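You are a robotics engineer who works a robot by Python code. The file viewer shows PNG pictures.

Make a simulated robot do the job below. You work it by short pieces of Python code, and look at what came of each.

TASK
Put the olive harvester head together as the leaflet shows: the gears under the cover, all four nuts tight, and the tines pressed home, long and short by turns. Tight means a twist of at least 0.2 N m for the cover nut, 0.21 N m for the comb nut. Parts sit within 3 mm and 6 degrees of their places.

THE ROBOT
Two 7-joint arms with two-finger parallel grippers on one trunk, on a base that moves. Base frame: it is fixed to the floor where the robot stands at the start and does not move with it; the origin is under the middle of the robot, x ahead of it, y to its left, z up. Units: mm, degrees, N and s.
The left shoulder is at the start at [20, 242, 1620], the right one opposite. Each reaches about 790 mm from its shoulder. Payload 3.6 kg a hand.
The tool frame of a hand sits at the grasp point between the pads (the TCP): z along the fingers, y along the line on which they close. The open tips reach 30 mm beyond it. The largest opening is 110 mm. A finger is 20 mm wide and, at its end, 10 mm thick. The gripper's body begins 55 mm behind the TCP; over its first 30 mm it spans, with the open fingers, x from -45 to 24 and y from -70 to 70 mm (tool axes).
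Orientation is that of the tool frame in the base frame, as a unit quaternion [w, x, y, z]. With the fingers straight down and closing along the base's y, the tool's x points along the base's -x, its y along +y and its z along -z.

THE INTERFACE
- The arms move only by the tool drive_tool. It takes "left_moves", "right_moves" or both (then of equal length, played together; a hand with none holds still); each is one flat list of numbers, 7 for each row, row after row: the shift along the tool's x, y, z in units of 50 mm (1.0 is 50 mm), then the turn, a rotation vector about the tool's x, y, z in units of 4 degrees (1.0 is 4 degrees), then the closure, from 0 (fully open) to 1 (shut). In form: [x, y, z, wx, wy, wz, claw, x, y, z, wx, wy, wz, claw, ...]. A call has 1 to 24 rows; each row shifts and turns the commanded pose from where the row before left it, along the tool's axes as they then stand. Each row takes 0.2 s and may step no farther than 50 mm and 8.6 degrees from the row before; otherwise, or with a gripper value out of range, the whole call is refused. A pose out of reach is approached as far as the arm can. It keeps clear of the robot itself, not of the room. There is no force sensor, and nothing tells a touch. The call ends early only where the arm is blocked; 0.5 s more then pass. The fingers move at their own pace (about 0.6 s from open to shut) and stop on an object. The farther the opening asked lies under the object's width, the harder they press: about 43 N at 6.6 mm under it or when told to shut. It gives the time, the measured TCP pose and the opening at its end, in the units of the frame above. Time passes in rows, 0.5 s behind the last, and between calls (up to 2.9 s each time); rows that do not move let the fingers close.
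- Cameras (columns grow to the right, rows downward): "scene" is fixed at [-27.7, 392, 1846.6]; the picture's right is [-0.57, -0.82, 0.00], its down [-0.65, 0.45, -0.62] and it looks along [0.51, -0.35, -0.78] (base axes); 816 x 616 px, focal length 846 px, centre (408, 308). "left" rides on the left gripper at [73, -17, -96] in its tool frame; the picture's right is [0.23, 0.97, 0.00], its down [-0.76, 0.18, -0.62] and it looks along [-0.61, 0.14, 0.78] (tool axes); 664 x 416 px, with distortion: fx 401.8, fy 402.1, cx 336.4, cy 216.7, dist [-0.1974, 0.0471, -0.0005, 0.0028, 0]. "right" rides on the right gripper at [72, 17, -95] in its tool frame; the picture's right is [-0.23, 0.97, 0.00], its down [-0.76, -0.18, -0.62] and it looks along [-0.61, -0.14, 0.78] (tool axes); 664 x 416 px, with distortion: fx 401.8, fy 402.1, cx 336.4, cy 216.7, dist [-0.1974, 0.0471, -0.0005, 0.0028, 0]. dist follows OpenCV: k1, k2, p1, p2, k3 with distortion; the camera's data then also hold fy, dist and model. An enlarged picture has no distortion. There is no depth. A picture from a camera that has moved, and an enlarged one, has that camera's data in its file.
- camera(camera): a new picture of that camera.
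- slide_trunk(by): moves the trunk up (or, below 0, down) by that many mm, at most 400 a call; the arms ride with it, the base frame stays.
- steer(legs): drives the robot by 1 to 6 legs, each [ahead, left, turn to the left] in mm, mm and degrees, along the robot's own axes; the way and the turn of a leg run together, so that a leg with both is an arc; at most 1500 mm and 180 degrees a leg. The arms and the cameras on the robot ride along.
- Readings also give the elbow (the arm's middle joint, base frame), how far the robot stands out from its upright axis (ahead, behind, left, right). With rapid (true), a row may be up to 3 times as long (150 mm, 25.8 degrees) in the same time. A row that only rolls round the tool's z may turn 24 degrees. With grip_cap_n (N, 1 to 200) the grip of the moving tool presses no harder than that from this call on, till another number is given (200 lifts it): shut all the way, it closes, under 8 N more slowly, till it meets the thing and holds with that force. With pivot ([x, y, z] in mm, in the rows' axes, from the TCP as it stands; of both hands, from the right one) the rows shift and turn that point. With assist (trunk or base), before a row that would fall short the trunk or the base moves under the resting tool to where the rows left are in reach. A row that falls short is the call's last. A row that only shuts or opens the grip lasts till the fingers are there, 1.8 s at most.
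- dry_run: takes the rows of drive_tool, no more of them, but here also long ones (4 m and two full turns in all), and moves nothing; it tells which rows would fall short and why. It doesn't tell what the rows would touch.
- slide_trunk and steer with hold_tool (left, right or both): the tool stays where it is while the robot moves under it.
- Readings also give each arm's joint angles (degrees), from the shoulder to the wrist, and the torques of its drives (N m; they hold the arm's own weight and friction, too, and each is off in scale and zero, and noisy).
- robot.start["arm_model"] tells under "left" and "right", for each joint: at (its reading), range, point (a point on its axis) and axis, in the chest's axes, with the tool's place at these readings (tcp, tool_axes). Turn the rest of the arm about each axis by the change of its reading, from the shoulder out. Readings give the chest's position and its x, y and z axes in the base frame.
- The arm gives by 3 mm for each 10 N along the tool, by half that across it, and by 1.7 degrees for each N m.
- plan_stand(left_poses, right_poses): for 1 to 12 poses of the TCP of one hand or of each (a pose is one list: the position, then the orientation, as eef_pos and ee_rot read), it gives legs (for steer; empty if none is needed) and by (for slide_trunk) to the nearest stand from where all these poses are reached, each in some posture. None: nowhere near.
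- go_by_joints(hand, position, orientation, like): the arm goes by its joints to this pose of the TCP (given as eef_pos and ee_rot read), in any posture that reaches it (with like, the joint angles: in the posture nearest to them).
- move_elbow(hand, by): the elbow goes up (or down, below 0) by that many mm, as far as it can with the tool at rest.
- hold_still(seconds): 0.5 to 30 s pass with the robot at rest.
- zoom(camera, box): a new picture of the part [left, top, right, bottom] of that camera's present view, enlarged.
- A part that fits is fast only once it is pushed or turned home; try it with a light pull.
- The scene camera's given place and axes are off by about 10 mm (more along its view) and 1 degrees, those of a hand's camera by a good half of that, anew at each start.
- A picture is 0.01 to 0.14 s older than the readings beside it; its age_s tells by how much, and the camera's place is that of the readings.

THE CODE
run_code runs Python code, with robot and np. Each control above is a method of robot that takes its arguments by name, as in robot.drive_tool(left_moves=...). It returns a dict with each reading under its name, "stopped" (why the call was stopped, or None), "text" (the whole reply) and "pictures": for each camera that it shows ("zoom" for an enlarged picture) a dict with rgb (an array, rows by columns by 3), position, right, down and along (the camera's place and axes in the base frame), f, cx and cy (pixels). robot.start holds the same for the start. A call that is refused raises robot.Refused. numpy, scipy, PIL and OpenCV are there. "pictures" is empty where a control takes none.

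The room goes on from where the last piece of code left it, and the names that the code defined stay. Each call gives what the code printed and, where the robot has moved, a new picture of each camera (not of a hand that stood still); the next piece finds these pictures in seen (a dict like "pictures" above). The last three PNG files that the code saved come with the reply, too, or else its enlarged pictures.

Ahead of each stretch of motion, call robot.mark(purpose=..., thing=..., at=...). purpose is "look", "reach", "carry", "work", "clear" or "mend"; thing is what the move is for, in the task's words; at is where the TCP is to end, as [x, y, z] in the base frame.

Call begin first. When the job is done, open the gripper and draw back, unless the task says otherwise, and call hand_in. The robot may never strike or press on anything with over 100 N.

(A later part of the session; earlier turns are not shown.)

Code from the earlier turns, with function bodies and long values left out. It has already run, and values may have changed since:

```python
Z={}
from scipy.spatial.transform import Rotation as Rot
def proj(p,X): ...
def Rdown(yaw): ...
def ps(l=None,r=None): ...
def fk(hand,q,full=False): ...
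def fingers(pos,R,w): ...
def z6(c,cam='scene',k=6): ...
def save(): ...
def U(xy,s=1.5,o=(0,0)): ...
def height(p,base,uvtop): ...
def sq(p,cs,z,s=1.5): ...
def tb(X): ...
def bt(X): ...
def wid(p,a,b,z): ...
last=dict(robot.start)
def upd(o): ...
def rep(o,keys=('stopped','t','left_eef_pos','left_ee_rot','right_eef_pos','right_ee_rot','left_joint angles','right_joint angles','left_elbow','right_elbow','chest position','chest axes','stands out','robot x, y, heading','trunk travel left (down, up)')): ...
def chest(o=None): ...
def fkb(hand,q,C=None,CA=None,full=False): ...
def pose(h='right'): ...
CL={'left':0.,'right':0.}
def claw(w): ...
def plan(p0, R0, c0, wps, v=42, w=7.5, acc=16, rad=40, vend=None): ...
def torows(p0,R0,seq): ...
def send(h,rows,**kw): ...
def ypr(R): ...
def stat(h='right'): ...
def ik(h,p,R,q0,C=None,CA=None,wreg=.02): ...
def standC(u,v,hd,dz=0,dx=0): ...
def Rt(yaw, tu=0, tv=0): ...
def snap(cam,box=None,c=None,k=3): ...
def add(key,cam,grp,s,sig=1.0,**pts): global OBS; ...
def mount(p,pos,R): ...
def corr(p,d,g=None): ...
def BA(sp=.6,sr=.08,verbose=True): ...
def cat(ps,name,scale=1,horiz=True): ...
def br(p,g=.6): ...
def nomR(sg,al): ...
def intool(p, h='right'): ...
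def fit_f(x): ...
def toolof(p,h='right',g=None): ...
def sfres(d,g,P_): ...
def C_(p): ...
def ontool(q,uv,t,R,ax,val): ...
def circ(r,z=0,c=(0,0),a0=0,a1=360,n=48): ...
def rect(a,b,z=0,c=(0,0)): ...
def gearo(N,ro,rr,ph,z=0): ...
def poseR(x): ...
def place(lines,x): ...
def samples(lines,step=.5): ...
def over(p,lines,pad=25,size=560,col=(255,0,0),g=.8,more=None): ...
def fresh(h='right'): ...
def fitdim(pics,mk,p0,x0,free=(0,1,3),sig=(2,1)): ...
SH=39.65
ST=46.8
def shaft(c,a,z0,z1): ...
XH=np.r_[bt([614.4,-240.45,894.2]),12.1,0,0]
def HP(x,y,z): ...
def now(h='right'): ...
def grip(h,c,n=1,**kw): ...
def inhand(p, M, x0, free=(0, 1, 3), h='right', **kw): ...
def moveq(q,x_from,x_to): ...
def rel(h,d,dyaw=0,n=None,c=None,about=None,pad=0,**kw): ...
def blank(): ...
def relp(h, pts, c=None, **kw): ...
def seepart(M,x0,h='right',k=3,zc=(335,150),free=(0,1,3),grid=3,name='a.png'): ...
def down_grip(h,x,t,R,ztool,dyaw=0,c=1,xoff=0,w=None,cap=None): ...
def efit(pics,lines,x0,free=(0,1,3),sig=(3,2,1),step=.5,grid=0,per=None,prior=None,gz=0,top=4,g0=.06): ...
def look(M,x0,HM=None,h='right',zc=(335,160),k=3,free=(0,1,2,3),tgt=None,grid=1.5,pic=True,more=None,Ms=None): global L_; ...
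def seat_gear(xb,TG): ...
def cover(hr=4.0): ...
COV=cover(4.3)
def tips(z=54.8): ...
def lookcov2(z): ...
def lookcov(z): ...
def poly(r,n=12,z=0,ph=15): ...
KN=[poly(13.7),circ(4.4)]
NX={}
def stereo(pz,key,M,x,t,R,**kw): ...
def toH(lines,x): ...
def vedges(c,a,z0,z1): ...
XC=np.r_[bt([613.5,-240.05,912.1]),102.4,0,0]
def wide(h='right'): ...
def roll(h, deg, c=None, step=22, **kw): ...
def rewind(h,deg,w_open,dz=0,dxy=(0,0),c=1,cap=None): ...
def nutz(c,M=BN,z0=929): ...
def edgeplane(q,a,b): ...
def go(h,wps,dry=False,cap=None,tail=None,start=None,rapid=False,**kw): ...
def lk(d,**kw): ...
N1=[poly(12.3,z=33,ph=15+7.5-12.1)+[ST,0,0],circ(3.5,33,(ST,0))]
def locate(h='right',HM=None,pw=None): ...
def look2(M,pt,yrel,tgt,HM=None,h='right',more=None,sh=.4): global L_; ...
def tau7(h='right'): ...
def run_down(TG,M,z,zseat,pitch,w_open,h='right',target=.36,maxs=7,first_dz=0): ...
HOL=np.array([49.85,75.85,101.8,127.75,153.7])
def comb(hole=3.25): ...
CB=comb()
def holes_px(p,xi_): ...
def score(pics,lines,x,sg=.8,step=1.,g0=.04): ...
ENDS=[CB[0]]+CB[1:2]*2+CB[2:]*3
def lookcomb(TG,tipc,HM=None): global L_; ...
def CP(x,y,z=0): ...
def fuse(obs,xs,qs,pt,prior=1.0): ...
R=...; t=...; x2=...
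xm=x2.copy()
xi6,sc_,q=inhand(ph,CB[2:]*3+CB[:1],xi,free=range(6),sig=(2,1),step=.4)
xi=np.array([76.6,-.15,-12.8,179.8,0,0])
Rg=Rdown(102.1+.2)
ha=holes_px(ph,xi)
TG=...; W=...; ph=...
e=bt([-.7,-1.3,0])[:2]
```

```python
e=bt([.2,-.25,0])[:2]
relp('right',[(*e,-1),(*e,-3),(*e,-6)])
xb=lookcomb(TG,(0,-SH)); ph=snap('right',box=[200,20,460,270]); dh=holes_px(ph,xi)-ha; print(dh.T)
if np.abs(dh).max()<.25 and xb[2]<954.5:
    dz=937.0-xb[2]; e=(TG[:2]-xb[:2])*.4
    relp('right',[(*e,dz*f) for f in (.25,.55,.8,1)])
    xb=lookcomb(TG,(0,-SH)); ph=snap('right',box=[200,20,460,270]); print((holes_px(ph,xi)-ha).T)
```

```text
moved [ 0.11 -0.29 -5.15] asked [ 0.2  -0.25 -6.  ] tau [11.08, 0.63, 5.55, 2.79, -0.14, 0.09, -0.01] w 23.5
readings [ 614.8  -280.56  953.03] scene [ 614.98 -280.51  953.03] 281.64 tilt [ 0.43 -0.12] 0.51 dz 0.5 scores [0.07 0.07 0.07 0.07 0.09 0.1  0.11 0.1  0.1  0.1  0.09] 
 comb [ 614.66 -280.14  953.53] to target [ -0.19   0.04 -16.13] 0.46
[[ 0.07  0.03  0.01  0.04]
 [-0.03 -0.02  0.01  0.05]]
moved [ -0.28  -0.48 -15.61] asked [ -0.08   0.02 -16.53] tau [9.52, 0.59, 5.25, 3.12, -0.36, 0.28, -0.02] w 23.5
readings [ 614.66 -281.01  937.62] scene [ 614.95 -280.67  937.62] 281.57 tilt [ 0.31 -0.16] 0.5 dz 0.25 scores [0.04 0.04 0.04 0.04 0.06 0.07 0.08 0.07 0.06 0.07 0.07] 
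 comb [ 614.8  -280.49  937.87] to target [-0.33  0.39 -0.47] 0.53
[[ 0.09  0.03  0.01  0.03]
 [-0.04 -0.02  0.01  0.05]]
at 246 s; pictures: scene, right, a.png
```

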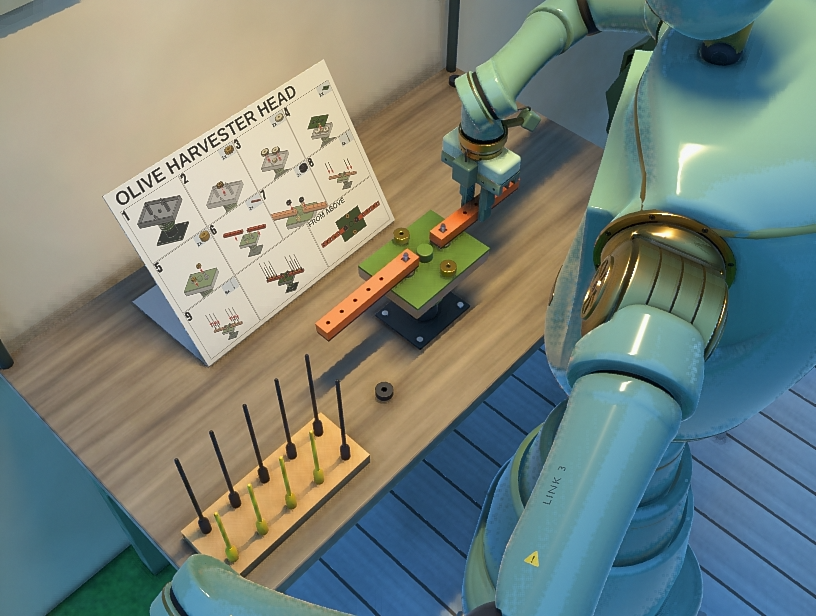

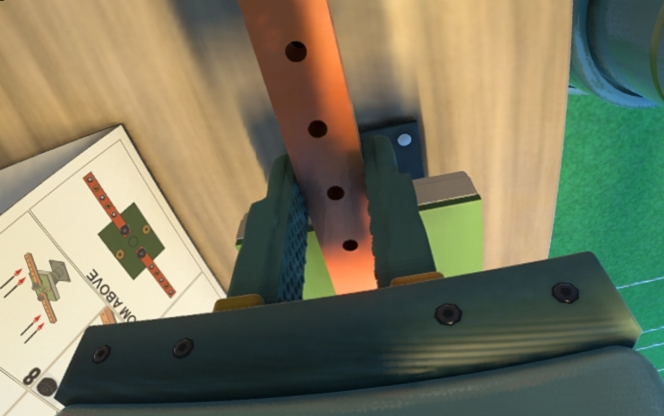

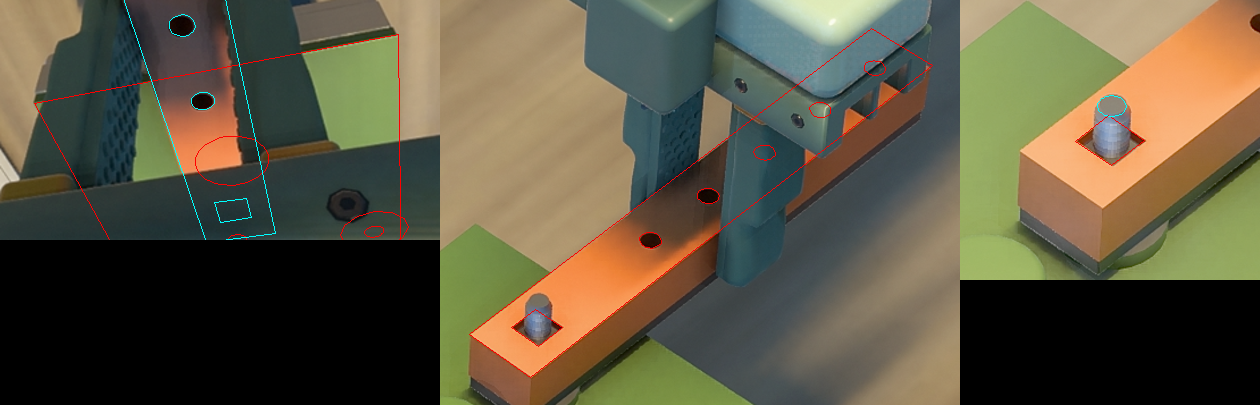

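```python
robot.mark(purpose='clear',thing='comb 2',at=list(HP(0,-SH-76,115)))
grip('right',claw(42))
p,R=now(); n=NX['k2']; AL=10
def Ry(a): return Rot.from_euler('y',a,degrees=True).as_matrix()
RN=Rdown(-18)@Ry(-AL); print('lean',ypr(RN))
W=[(np.r_[p[:2],1003],None,None),(bt([700,-430,1010]),Rdown(70),None),(bt([820,-600,1005]),Rdown(10),claw(46))]
robot.mark(purpose='reach',thing='black comb nut 1',at=[n[0],n[1],811])
if go('right',W,dry=True):
    go('right',W,rad=30)
    o=upd(robot.slide_trunk(by=-100)); print(o['stopped'])
    tcp=np.r_[n[:2],793.5]-RN[:,2]*19
    W=[(tcp+bt([-25,15,62]),RN,None),(tcp+bt([-2,1,26]),None,None)]
    if go('right',W,dry=True):
        go('right',W,vend=9,rad=30,v=34); x,t,R,pz=seepart(KN,n,k=4); xs2=stereo(pz,'blk2',KN,x,t,R,g0=.03)
```

```text
width 41.6 t 247.0
lean [-18.     8.65  -4.98]
16 rows: every row is in reach
right t 250.9 pos [ 927.4 -414.8 1004.8] uvz [ 820.89 -598.55 1004.8 ] yaw,tilt [ 9.98 -0.31  0.27] w 45.4 
  q [57.6, 81.0, -64.6, 99.8, 112.3, -96.2, 73.5] tau [8.92, 5.9, 6.78, 0.17, -0.12, -0.06, -0.04]
  cam-derived [ 927.78 -415.47 1004.16] [10.15 -0.44  0.3 ] err [ 0.95  0.93 -0.84]
None
8 rows: every row is in reach
right t 254.8 pos [1091.4 -500.5  838.1] uvz [ 963.49 -716.48  838.1 ] yaw,tilt [-17.8    8.64  -5.  ] w 45.4 
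  q [49.8, 63.9, -42.3, 53.8, 91.8, -86.0, 63.4] tau [10.55, 10.36, 4.77, 1.59, -0.27, 0.11, 0.01]
  cam-derived [1092.54 -501.72  837.17] [-17.7    8.64  -4.97] err [ 1.36 -0.49 -1.04]
part [1098.54 -502.97  794.43    9.62    0.      0.  ] 0.41 in tool [ 1.41  0.66 43.16] yaw rel 27.326297949753798
stereo (array([1100.04, -504.04,  792.29,    8.92,    0.  ,    0.  ]), np.float64(0.491015811566085)) in tool [ 0.06  0.11 45.57]
at 255 s; pictures: scene, right, left, a.png
```

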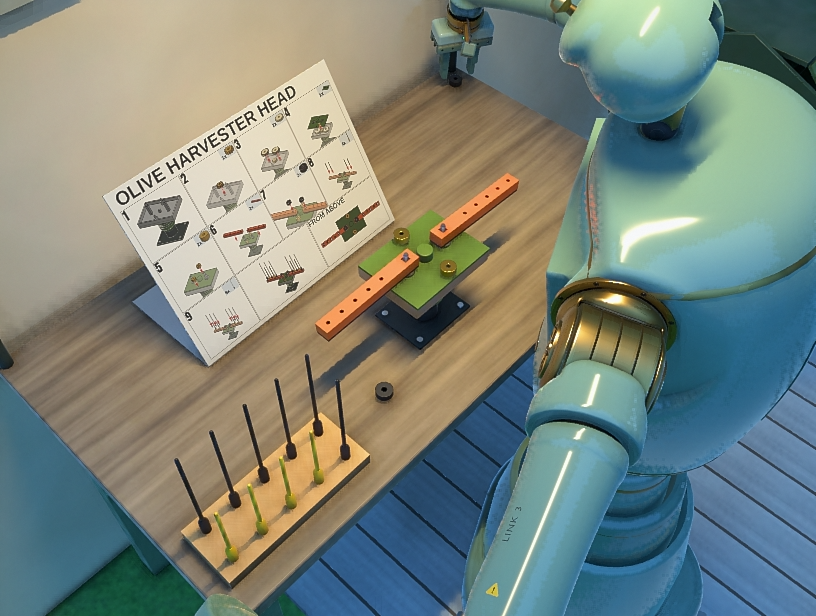

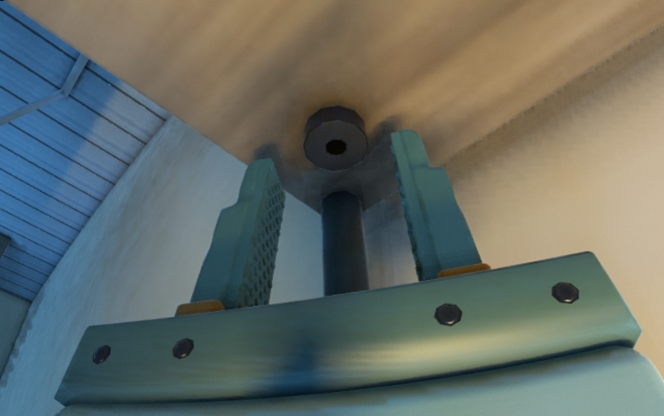

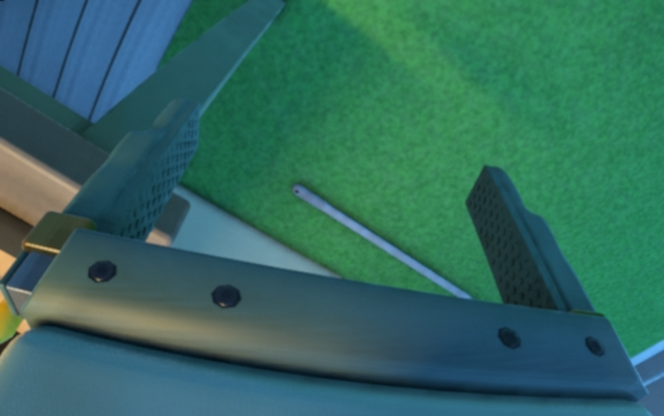

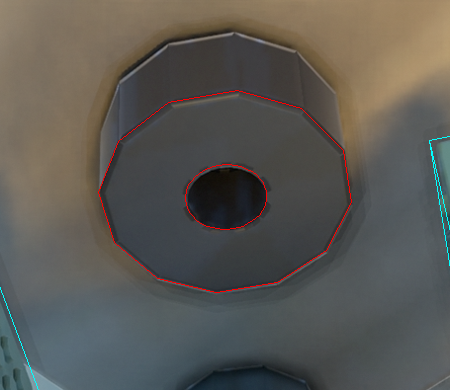

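```python
xm=(x+xs2)/2; w=down_grip('right',xm,t,R,18.6,0,xoff=-1,w=42)
pz=snap('right',c=(335,178),k=4); t,R=toolof(pz)
xg,sc_=max((efit([C_(pz)],KN,np.r_[t+R@[-1,0,18.6],a],grid=1.5,step=.3,g0=.03) for a in (0,10,20)),key=lambda r:r[1]); PTN=R.T@(xg[:3]-t); print(xg,sc_,PTN); over(C_(pz),place(KN,xg),size=300,pad=90,g=.6).save('b.png')
AXN=R.T@[0,0,-1]; print('nut axis in tool',AXN); yrel=xg[3]-ypr(R)[0]
def lean_to(yaw,ax):  # tool pose of this yaw in which the tool-frame axis ax points straight down
    R0=Rdown(yaw); return R0@Rot.align_vectors([[0,0,1.]],[ax])[0].as_matrix()
Rg=lean_to(140,AXN); print(ypr(Rg),Rg@AXN)
tgt=HP(0,SH,55+6+15.3)-Rg@PTN; p,R0=now()
W=[(p+bt([-22,13,55]),None,None),(bt([800,-560,960]),lean_to(35,AXN),None),(bt([690,-350,1020]),lean_to(95,AXN),None),(tgt+[0,0,28],Rg,None),(tgt,None,None)]
robot.mark(purpose='carry',thing='black comb nut 1',at=list(HP(0,SH,78)))
if 22<w<29 and go('right',W,dry=True,w=8.4):
    go('right',W,vend=7,rad=30,w=8.4); TG=np.r_[HP(0,SH,44+15.3),0]; p,R=now(); TPL=place([circ(3.05,54.8,(0,SH))],XH)
    H4=toH([COV[0]],XC)*2+N1*2+[poly(12.3,z=32.7,ph=15+25.1-12.1)+[-ST,0,0],circ(3.5,32.7,(-ST,0))]*2+[circ(3.05,54.8,(0,-SH))]*4
    xb=look(KN,np.r_[p+R@PTN,140+yrel,0,0],HM=H4,k=4,zc=(335,170),tgt=TG,grid=2.5,more=TPL)
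```

```text
right t 256.2 pos [1094.4 -503.   811. ] uvz [ 965.91 -719.55  811.  ] yaw,tilt [-17.8    8.91  -5.23] w 25.5 
  q [49.4, 60.7, -42.5, 48.5, 89.1, -81.9, 59.6] tau [11.07, 9.75, 4.43, 1.77, -0.02, -0.01, -0.01]
[1098.68 -503.57  793.34    8.84    0.      0.  ] 0.5545466273721772 [-2.03 -0.21 18.79]
nut axis in tool [0.18 0.   0.98]
[139.99  -6.17   8.12] [-0.  0. -1.]
24 rows: every row is in reach
right t 262.1 pos [646.8 -71.7 992.2] uvz [ 617.76 -204.61  992.2 ] yaw,tilt [139.94  -6.05   8.24] w 25.5 
  q [70.8, 21.7, -61.7, 120.9, 128.3, -136.1, 37.5] tau [12.75, -1.47, 5.43, 1.78, -0.13, 0.14, 0.02]
  cam-derived [648.83 -71.16 990.32] [139.95  -6.07   8.07] err [2.25 1.14 1.69]
house shift [ 0.78 -0.46 -0.36 -0.05] 0.26 tool [ 619.16 -203.89  990.68] 
 part [ 616.12 -199.64  973.15] [166.15   0.     0.  ] 0.55 0.48 in tool [-2.06 -0.16 18.17]
 to target (uvz) [ -1.79  -1.16 -19.65] yaw -166.15130232797654
at 262 s; pictures: scene, right, b.png, a.png
```

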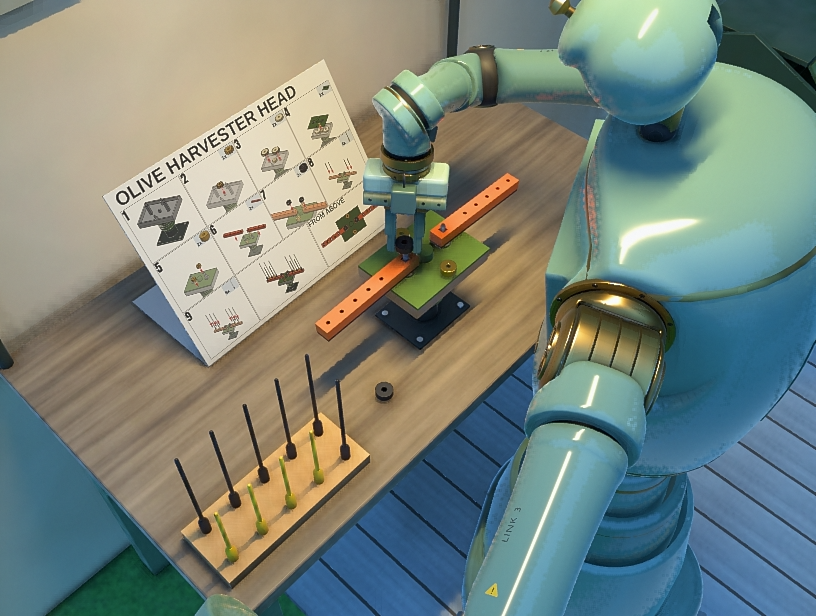

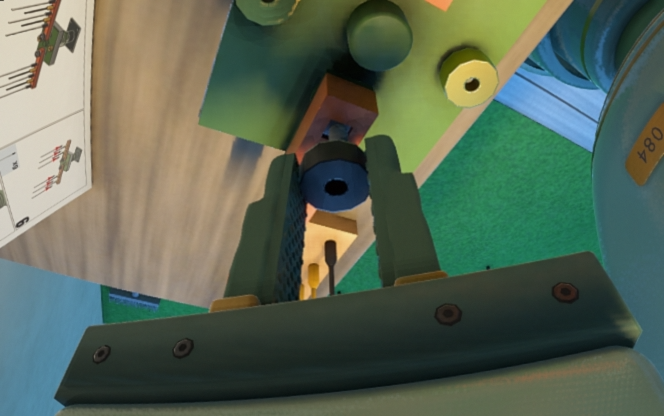

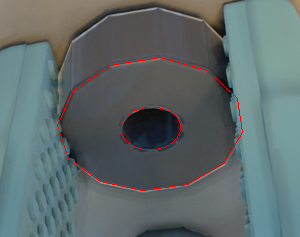

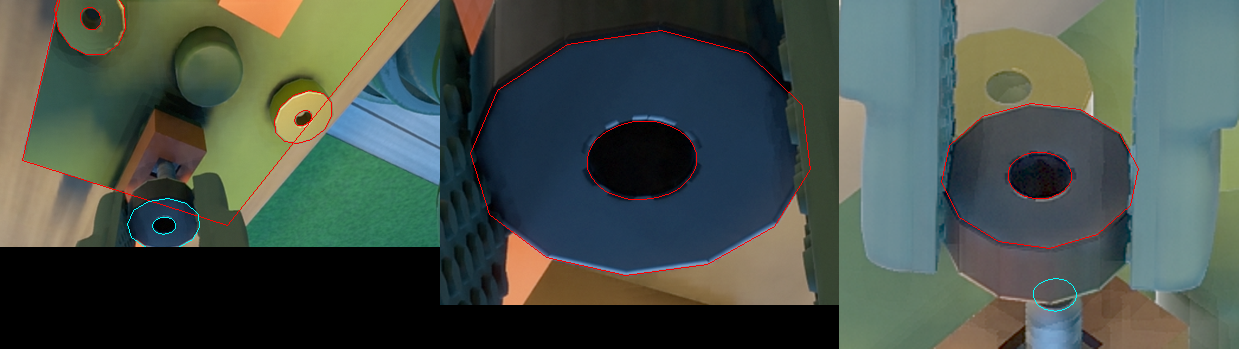

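```python
x6,s6=efit([L_['qz'],L_['qs']],KN,xb,free=range(6),sig=(1.5,1),step=.3); print('tilt',x6[4:],s6)
def lk(d,**kw): return look(KN,xb+np.r_[d,0,0,0],HM=H4,k=4,zc=(335,170),tgt=TG,grid=1.5,more=TPL,**kw)
e=(TG[:2]-xb[:2])*.8
relp('right',[(*e*.6,-2),(*e,-4),(*e,-6)]); xb=lk(np.r_[e,-6])
e=TG[:2]-xb[:2]
if np.linalg.norm(e)<1.5:
    e*=.6; dz=959.5-xb[2]
    relp('right',[(*e,dz*.15),(*e,dz*.4),(*e,dz*.7),(*e,dz)]); xb=lk(np.r_[e,dz+1])
```

```text
tilt [-1.33 -0.34] 0.5001346106541007
moved [-2.02 -0.7  -7.43] asked [-1.43 -0.92 -6.  ] tau [13.44, -1.49, 5.54, 1.92, -0.11, 0.09, -0.02] w 25.5
house shift [ 0.4  -1.35  0.31 -0.05] 0.26 tool [ 617.38 -205.16  983.55] 
 part [ 614.49 -201.01  965.91] [173.71   0.     0.  ] 0.54 0.48 in tool [-1.86 -0.21 18.25]
 to target (uvz) [ -0.16   0.21 -12.41] yaw -173.70914498858824
moved [ 0.67  0.58 -6.91] asked [-0.09  0.13 -6.41] tau [13.23, -0.53, 5.85, 1.54, -0.63, -0.39, -0.03] w 25.5
house shift [ 0.5   0.3  -0.22 -0.14] 0.29 tool [ 617.78 -204.78  976.95] 
 part [ 614.78 -200.66  959.33] [175.44   0.     0.  ] 0.54 0.48 in tool [-1.87 -0.16 18.25]
 to target (uvz) [-0.45 -0.14 -5.83] yaw -175.43668123074048
at 264 s; pictures: scene, right, a.png
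```

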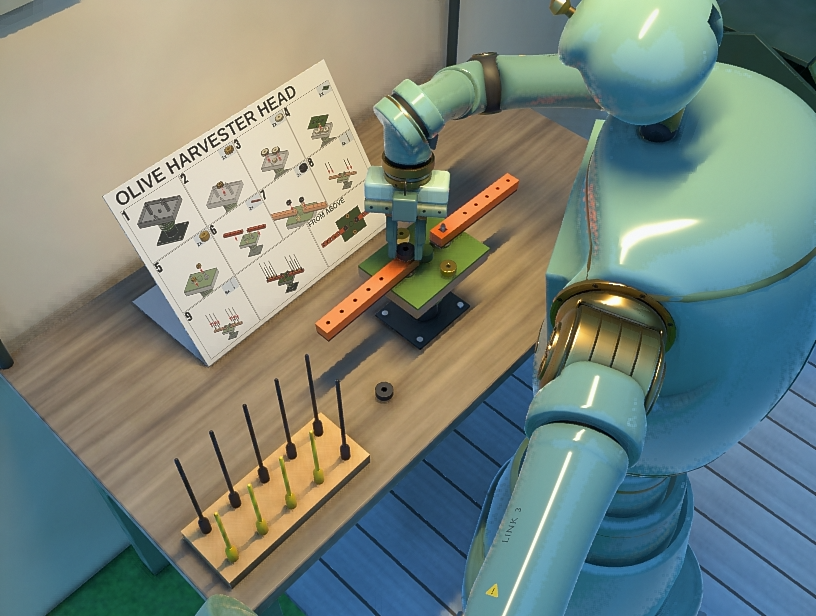

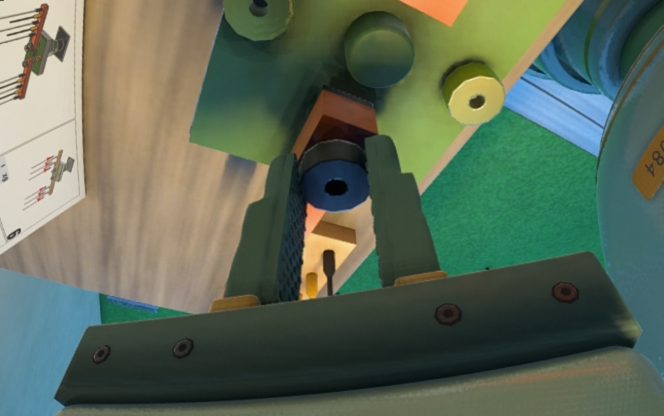

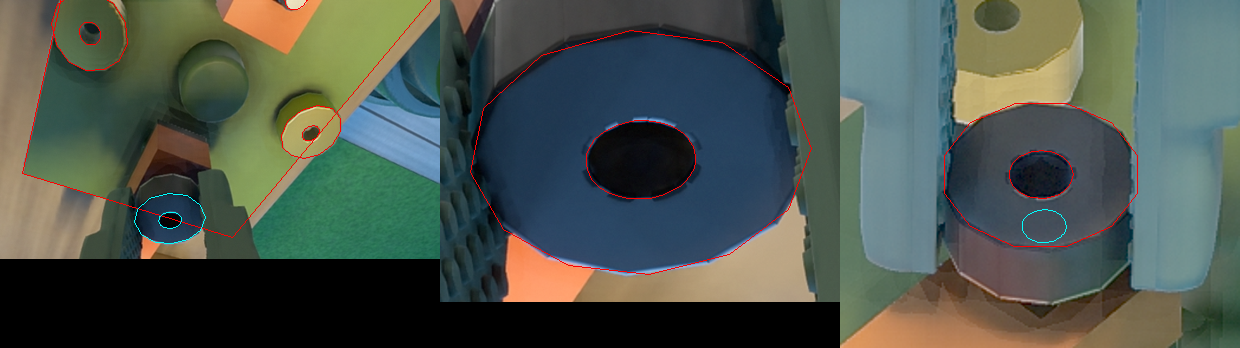

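```python
robot.mark(purpose='work',thing='black comb nut 1',at=list(HP(0,SH,77)))
e=bt([-.2,-.05,0])[:2]
relp('right',[(*e,-1.8),(*e,-3.5)]); xb=lk(np.r_[e,-2])
```

```text
moved [-0.66 -0.54 -1.04] asked [-0.2  -0.05 -3.5 ] tau [11.48, 0.18, 3.69, 0.6, -0.32, -0.58, -0.07] w 25.5
house shift [ 0.42 -0.22 -0.15 -0.05] 0.3 tool [ 617.3  -204.88  975.8 ] 
 part [ 614.27 -200.62  958.3 ] [165.91   0.     0.  ] 0.58 0.48 in tool [-1.99 -0.16 18.15]
 to target (uvz) [ 0.06 -0.18 -4.8 ] yaw -165.9100910562806
at 265 s; pictures: scene, a.png
```

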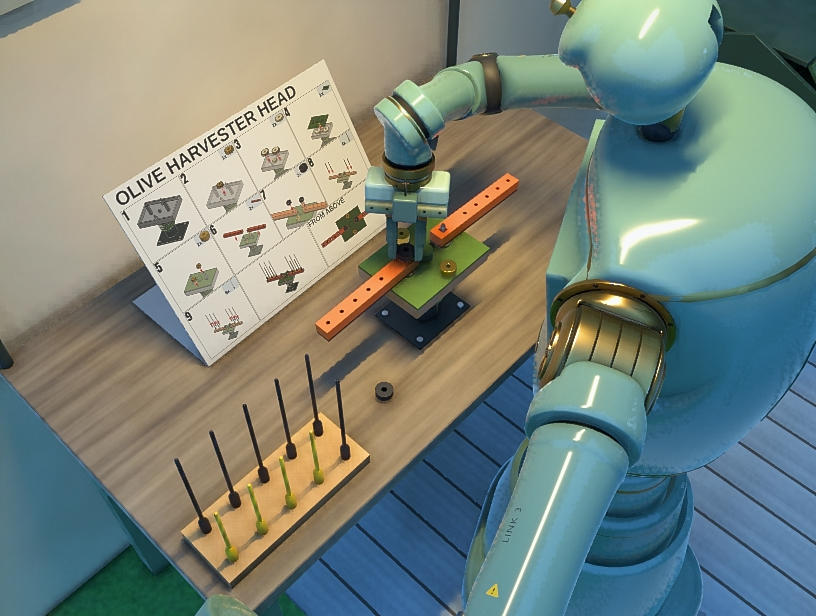

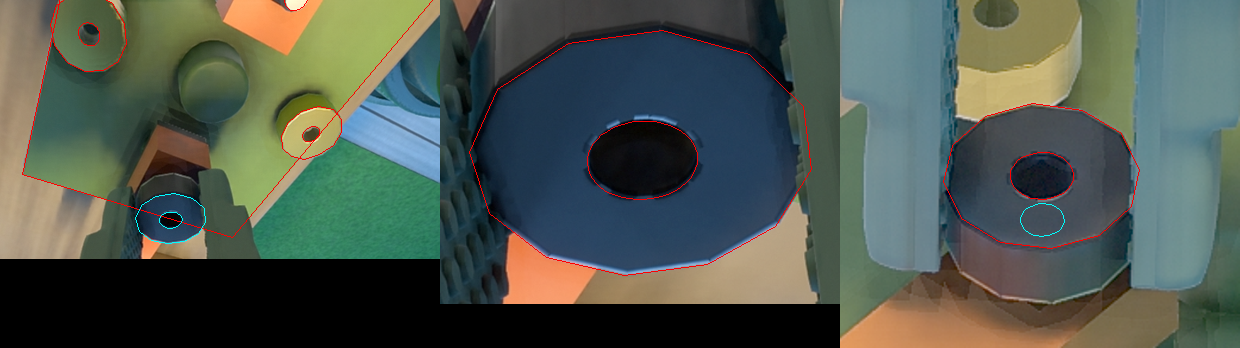

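```python
p0,R0=now(); R0=L_['R']; c=p0+R0@[-1.95,-.16,18.2]
def cone(deg,n): 
    return [(c+Rot.from_euler('z',-deg*k/n,degrees=True).as_matrix()@(p0-c),Rot.from_euler('z',-deg*k/n,degrees=True).as_matrix()@R0,1.) for k in range(1,n+1)]
for dg in (135,120):
    rows=torows(p0,R0,cone(dg,int(np.ceil(dg/8.4)))); tx=robot.dry_run(right_moves=sum(rows,[]))['text'].split('\n')[0]; print(dg,tx)
    if 'every row' in tx: break
z0=nutz(TG,KN,958.3)[0][2]
send('right',rows); stat()
xn,q=nutz(TG,KN,z0-.4); over(q,place(KN,xn),size=400,pad=60,g=.6).save('a.png')
```

```text
135 every row is in reach
nut top z 958.07 phase 27.0 0.62
right t 268.8 pos [636.9 -68.5 976.1] uvz [ 608.74 -199.42  976.1 ] yaw,tilt [ 4.93 10.45 -1.51] w 25.5 
  q [102.6, 15.4, -97.0, 121.2, 119.0, -110.7, 173.2] tau [12.24, -2.62, 5.19, -1.06, -0.49, 0.29, 0.01]
nut top z 957.54 phase 29.3 0.37
at 269 s; pictures: scene, right, a.png
```

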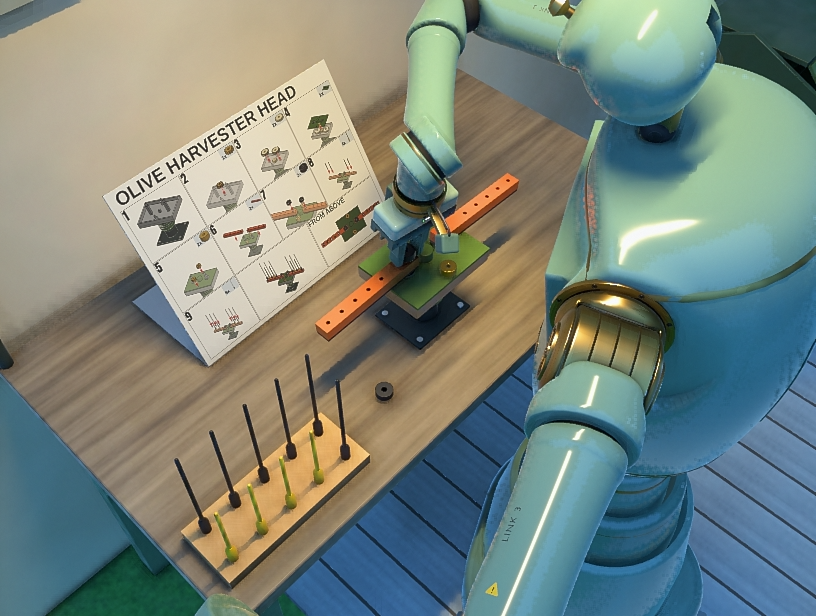

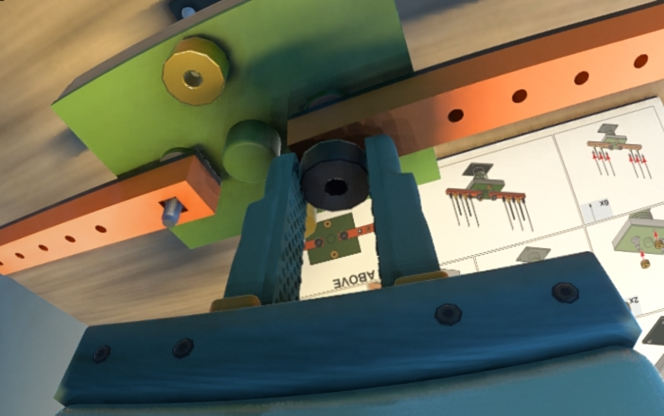

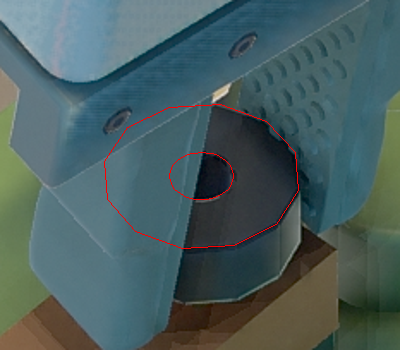

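```python
grip('right',claw(38))
p0,R0=now(); tcp=np.r_[TG[:2],972.8]
W=[(tcp,Rdown(45),None),(tcp,Rdown(185),None),(tcp,Rdown(325),None)]
if go('right',W,dry=True,w=22,v=42,acc=30):
    go('right',W,w=22,v=42,acc=30,rapid=True,rad=1)
    pz=snap('right',c=(335,178),k=4); t,R=toolof(pz)
    xg,sc_=max((efit([C_(pz)],KN,np.r_[TG[:2],957.5,a],grid=2,step=.3,g0=.03) for a in (0,10,20)),key=lambda r:r[1]); print(sc_,'nut in tool',R.T@(xg[:3]-t)); xh,s1,t2,R2,qw=locate(HM=H4); print(s1,'tool by housing',tb(t2),'axis',tb(TG[:3]))
    cat([over(C_(pz),place(KN,xg),size=300,pad=90,g=.6),over(qw,place(H4,XH),size=500)],'a.png')
```

```text
width 37.4 t 269.5
16 rows: every row is in reach
right t 273.1 pos [642.1 -68.9 973. ] uvz [ 613.74 -200.89  973.  ] yaw,tilt [-35.06   0.11   0.2 ] w 37.4 
  q [75.0, 17.4, -70.2, 118.3, 131.5, -143.8, -137.8] tau [14.05, -2.92, 6.04, 1.28, -0.04, -0.02, -0.08]
  cam-derived [642.34 -68.95 973.27] [-35.01   0.14   0.11] err [-0.32 -0.26  0.47]
0.5648203554173535 nut in tool [-0.71 -0.62 15.77]
0.38712717893710513 tool by housing [ 614.81 -200.38  972.31] axis [ 614.33 -200.8   953.5 ]
at 273 s; pictures: scene, right, a.png
```

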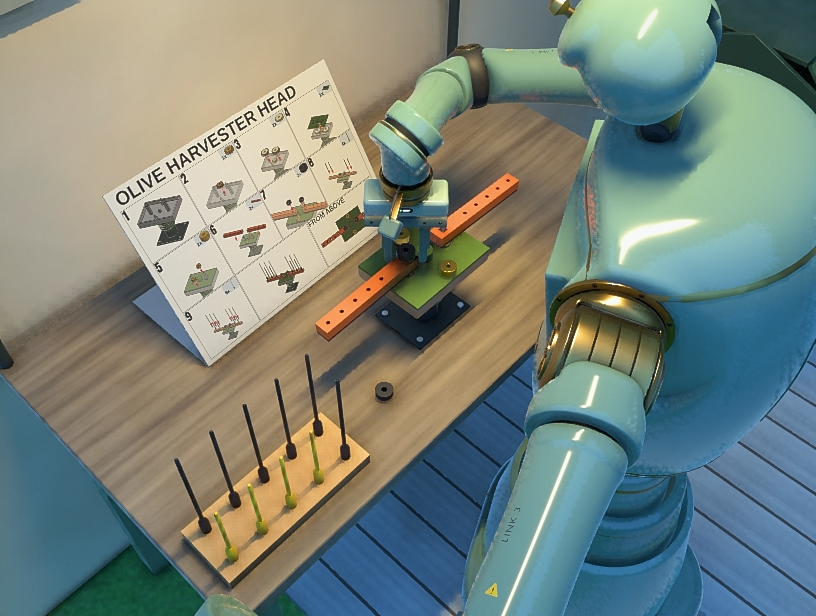

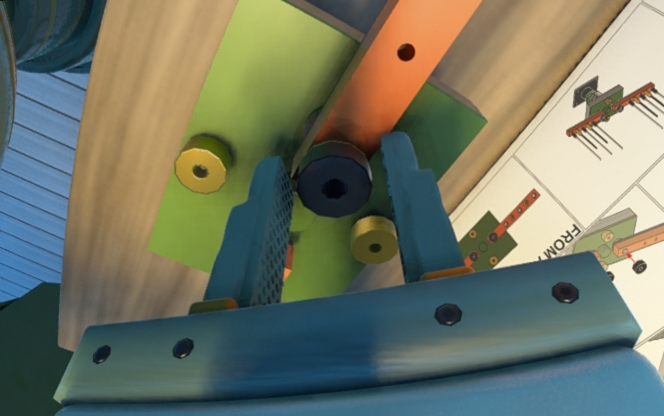

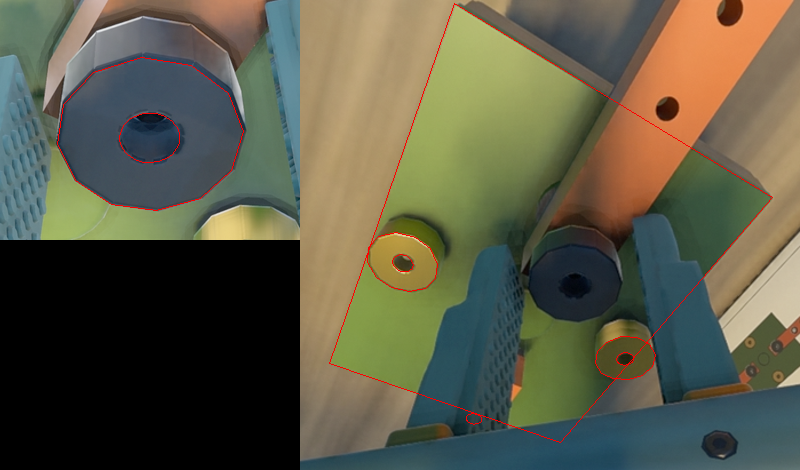

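```python
def run_down(TG,M,z,zseat,pitch,w_open,first,h='right',target=.35,maxs=7,slope=.003):
    left=first; W0=last[h+'_grip_width']
    for i in range(maxs):
        togo=(z-zseat)/pitch*360
        while left>1:
            tq=tau7(h)
            d=min(left,max(togo+60,105)) if tq<.08 else min(left,max(12,(target+.02-tq)/slope))
            if left-d<15 and tq<.08: d=left
            roll(h,d,step=23.5); left-=d; togo-=d
            if tau7(h)>=target: print('TIGHT',tau7(h)); return True
            if abs(last[h+'_grip_width']-W0)>.8: print('width changed'); return False
        z=nutz(TG,M,z0=z-pitch*.8)[0][2]; tq=tau7(h)
        left=315 if tq<.08 else 90
        rewind(h,left,w_open); W0=last[h+'_grip_width']
        if tq>=.08:
            roll(h,12); left-=12
    return False
p0,R0=now(); s_=R0.T@bt([-.3,-.3,0])/50
send('right',[[*map(float,s_),0,0,0,CL['right']],[0,0,0,0,0,0,1]]); print(last['right_grip_width'])
ok=run_down(TG,KN,957.5,954.6,1.25,38,300)
xn,q=nutz(TG,KN,953.7); qs=C_(snap('scene',c=(375,285),k=4.5)); xs,s2=efit([qs],ENDS,np.r_[HP(0,SH,44),102.1,0,0],free=(2,3,4,5),grid=1.5,sig=(2,1),step=.7,g0=.04); print('comb',tb(xs[:3]),xs[3],'tilt',tb([xs[4],xs[5],0]),s2)
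cat([over(q,place(KN,xn),size=400,pad=60,g=.6),over(qs,place(CB,xs),size=600)],'a.png')
```

```text
25.2
rolled 300 lag -0.11 yaw 24.9 q7 128.9 tau [13.3, 0.0, 6.09, -0.93, 0.12, 0.04, -0.02] w 25.2
nut top z 956.06 phase 28.0 0.34
rewound: q7 -150.7 w 25.1 pos [ 614.11 -200.58  972.66] tau [12.99, -2.21, 5.73, 2.02, -0.02, 0.09, -0.03]
rolled 315 lag -0.03 yaw 24.9 q7 129.0 tau [13.71, 0.35, 6.09, -1.04, 0.26, -0.09, -0.09] w 25.2
nut top z 955.01 phase 11.9 0.34
rewound: q7 -152.2 w 24.6 pos [ 614.22 -200.12  972.18] tau [12.58, -3.07, 5.45, 1.87, 0.43, 0.31, -0.03]
rolled 178.97309421183672 lag -0.73 yaw 160.6 q7 5.5 tau [15.53, 0.0, 6.99, -0.09, -0.01, -0.49, 0.03] w 23.8
width changed
nut top z 955.16 phase 2.0 0.53
comb [ 614.33 -200.8   939.06] 101.56890561266988 tilt [-2.78  0.16  0.  ] 0.6385354539909857
at 291 s; pictures: scene, right, a.png
```

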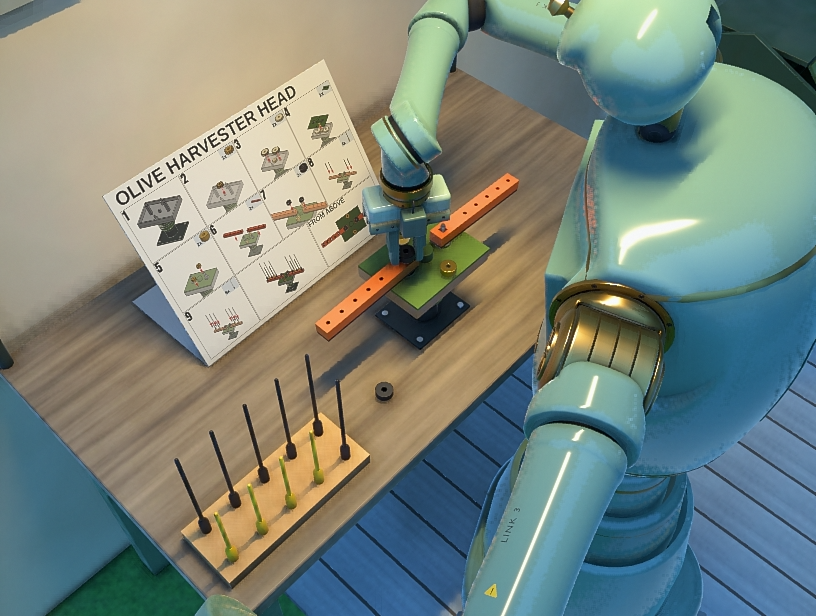

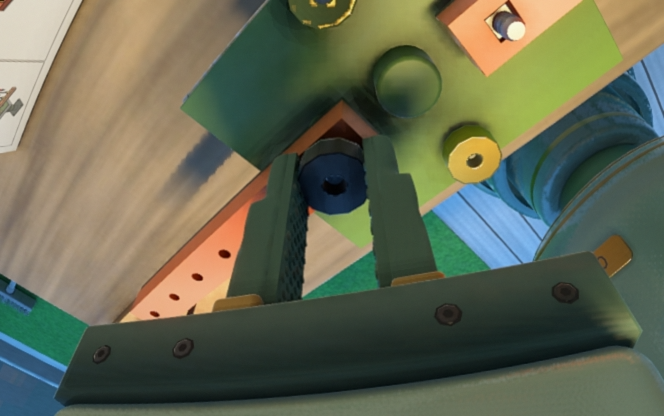

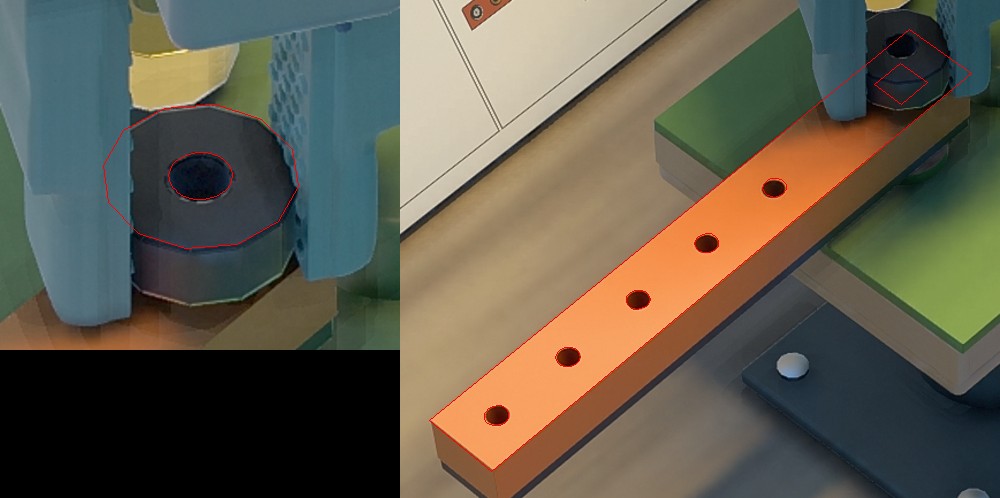

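```python
def run_down(TG,M,z,zseat,pitch,w_open,first,h='right',target=.35,maxs=7,slope=.003):
    left=first; W0=last[h+'_grip_width']
    for i in range(maxs):
        togo=(z-zseat)/pitch*360
        while left>1:
            tq=tau7(h)
            d=min(left,max(togo+60,105)) if tq<.08 else min(left,max(12,(target+.02-tq)/slope))
            if left-d<45 and tq<.08: d=left
            roll(h,d,step=23.5); left-=d; togo-=d; z-=d/360*pitch
            if tau7(h)>=target: print('TIGHT',tau7(h)); return True
            if last[h+'_grip_width']-W0>.8: print('pads slipping'); return False
        tq=tau7(h); left=315 if tq<.08 else 135
        rewind(h,left,w_open); W0=last[h+'_grip_width']; print('z by count',round(z,2)); nutz(TG,M,z0=z)
        if tq>=.08:
            roll(h,12); left-=12
    return False
def combfit(sg,free=(2,3,4,5)):
    qs=C_(snap('scene',c=proj(C_(Z['s3']),HP(0,sg*(SH+72),42)),k=4.5)); xs,s2=efit([qs],ENDS,np.r_[HP(0,sg*SH,44),102.1 if sg>0 else 282.1,0,0],free=free,grid=1.5,sig=(3,2,1),step=.7,g0=.04); print('comb',tb(xs[:3]),xs[3],'tilt',tb([xs[4],xs[5],0]),s2); return xs,qs
ok=run_down(TG,KN,955.1,954.6,1.25,38,136,maxs=3)
xn,q=nutz(TG,KN,953.7); xs,qs=combfit(1)
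cat([over(q,place(KN,xn),size=400,pad=60,g=.6),over(qs,place(CB,xs),size=600)],'a.png')
```

```text
rolled 136 lag 0.16 yaw 24.8 q7 128.7 tau [15.64, 0.84, 5.67, -1.93, -0.04, -0.67, -0.01] w 23.8
rewound: q7 -153.0 w 23.8 pos [ 613.03 -200.39  972.89] tau [13.36, -2.16, 5.94, 1.67, 0.12, 0.09, -0.02]
z by count 954.63
nut top z 954.6 phase 18.6 0.53
rolled 105 lag -0.14 yaw 234.8 q7 -63.0 tau [14.12, -1.51, 6.82, 1.37, 0.2, 0.18, -0.07] w 23.8
rolled 105 lag 0.16 yaw 130.0 q7 32.7 tau [14.76, -1.5, 6.31, 0.11, 0.18, 0.07, -0.02] w 23.6
rolled 105 lag 0.03 yaw 25.0 q7 128.2 tau [16.37, 0.49, 7.23, -2.37, -0.3, -0.07, 0.0] w 23.6
rewound: q7 -153.9 w 23.6 pos [ 614.   -200.75  973.07] tau [14.22, -2.47, 6.23, 1.49, -0.51, -0.16, 0.03]
z by count 953.53
nut top z 953.55 phase 2.1 0.51
rolled 105 lag 0.29 yaw 235.5 q7 -63.3 tau [14.65, 0.02, 7.05, -0.52, -0.47, -0.27, 0.27] w 23.6
rolled 33.33333333333333 lag 0.06 yaw 202.2 q7 -33.2 tau [14.69, 0.37, 7.12, -0.84, -0.48, -0.13, 0.43] w 23.6
TIGHT 0.43
nut top z 952.27 phase 16.9 0.32
comb [ 614.33 -200.8   938.08] 100.93812282137444 tilt [ 0.14 -0.01  0.  ] 0.653748957130762
at 308 s; pictures: scene, right, a.png
```

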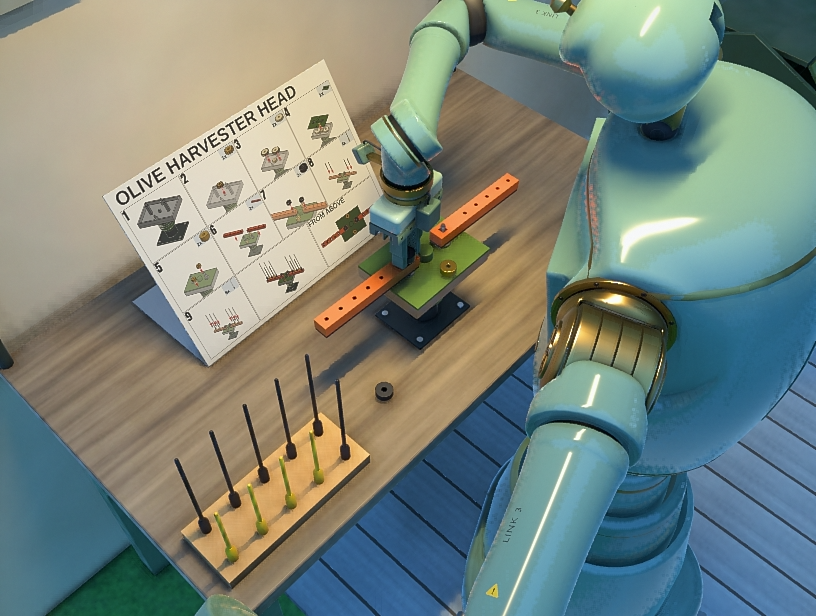

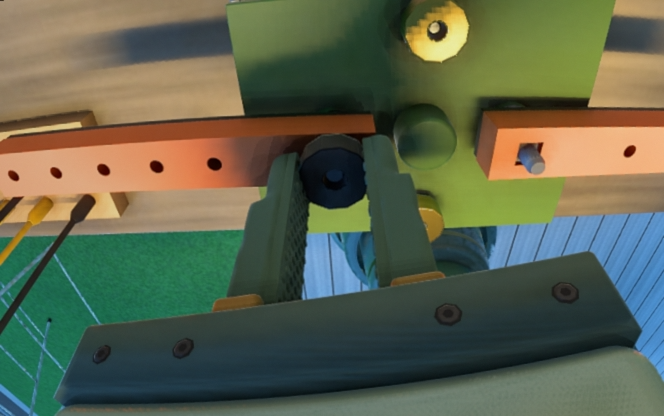

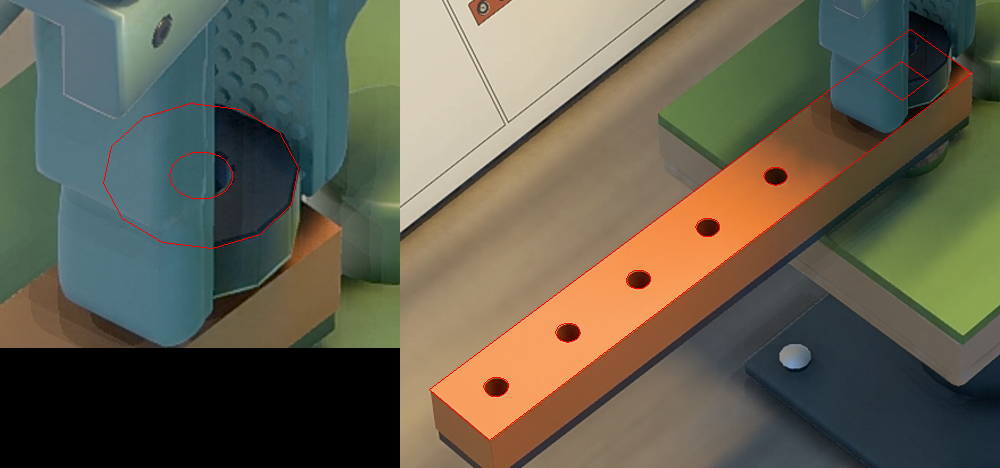

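```python
pw=snap('right',box=[0,0,664,300]); xh,s1,t2,R2,qw=locate(HM=H4,pw=pw); print((xh-XH)[:4],s1)
xa,s2=efit([qw,qs],ENDS,xs,free=range(6),sig=(2,1),step=.7,g0=.04); print(tb(xa[:3]),xa[3],tb([xa[4],xa[5],0]),s2)
for hx in (HOL[0],HOL[2],HOL[4]): print(tb(place([np.array([[hx,0,0.]])],xa)[0][0]-HP(0,SH+hx,44)))
over(qw,place(H4,XH),size=1200,more=place(CB,xa),pad=300).save('a.png')
```

```text
[ 0.97  0.49  0.3  -0.19] 0.4591180173567466
[ 614.3  -200.9   938.16] 100.93457994461897 [ 0.07 -0.2   0.  ] 0.6329907638157961
[ 0.98 -0.11  0.02]
[ 2.04 -0.12  0.09]
[ 3.09 -0.13  0.16]
at 308 s; pictures: a.png
```

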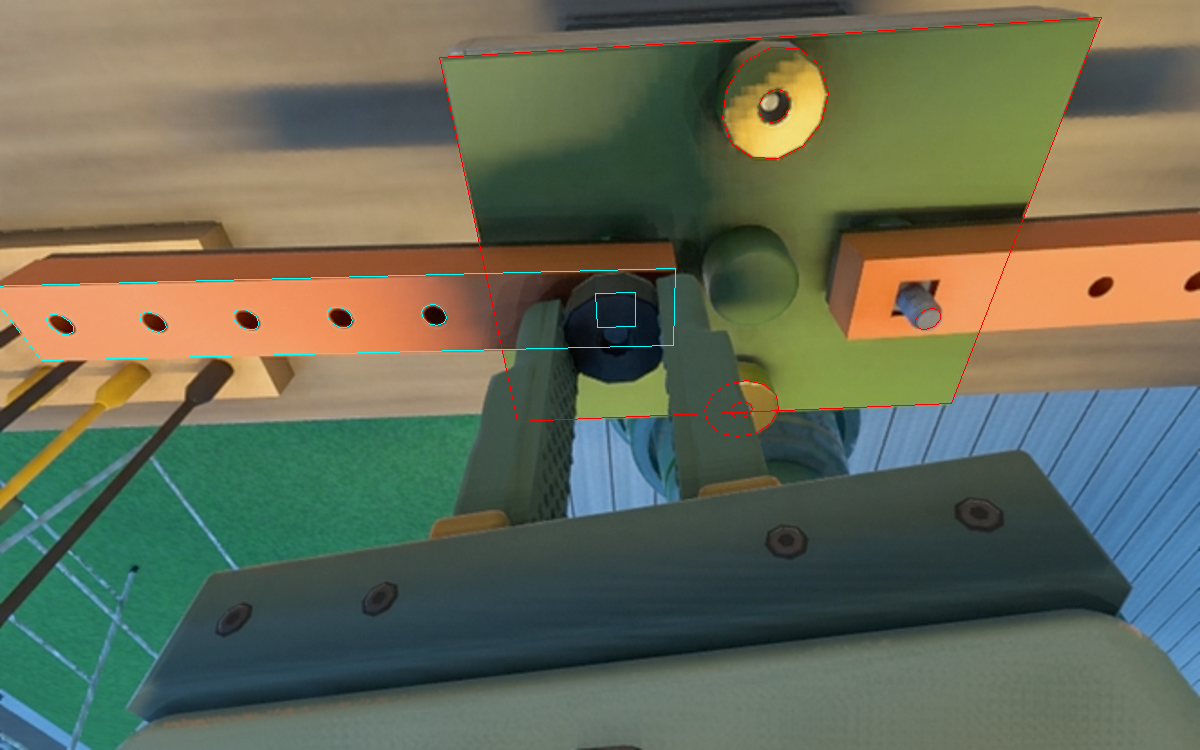

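```python
XL=xa.copy()
robot.mark(purpose='clear',thing='black comb nut 1',at=list(HP(0,SH,115)))
grip('right',claw(38))
p,R=now(); n=NX['k1']; RN=Rdown(12); nb=tb(n[:3])
W=[(np.r_[p[:2],1005],None,None),(bt([575,-135,1015]),Rdown(105),None),(bt([nb[0]-6,nb[1],1000]),RN,claw(46)),(bt([nb[0]-4,nb[1],880]),None,None),(bt([nb[0]-1,nb[1],836]),None,None)]
robot.mark(purpose='reach',thing='black comb nut 2',at=[n[0],n[1],812])
if go('right',W,dry=True,w=14,v=36):
    go('right',W,vend=9,rad=18,w=14,v=36,rapid=True); x,t,R,pz=seepart(KN,n,k=4); xs2=stereo(pz,'blk1',KN,x,t,R,g0=.03)
```

```text
width 37.9 t 308.9
21 rows: every row is in reach
right t 313.7 pos [552.3  29.9 835.4] uvz [546.45 -85.58 835.4 ] yaw,tilt [12.06  0.09 -0.24] w 45.7 
  q [100.3, -13.1, -122.4, 89.0, 111.4, -67.5, 143.5] tau [13.0, -1.56, 5.44, -1.28, -0.19, 0.08, -0.07]
  cam-derived [552.88  30.76 834.13] [12.12 -0.09 -0.14] err [-0.54  0.03 -1.87]
part [551.39  31.41 794.43  -1.     0.     0.  ] 0.43 in tool [ 1.25  1.05 39.7 ] yaw rel -13.125218587312634
stereo (array([553.01,  31.23, 792.64,  -0.85,   0.  ,   0.  ]), np.float64(0.39739716056486396)) in tool [-0.29  0.54 41.48]
at 314 s; pictures: scene, right, a.png
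```

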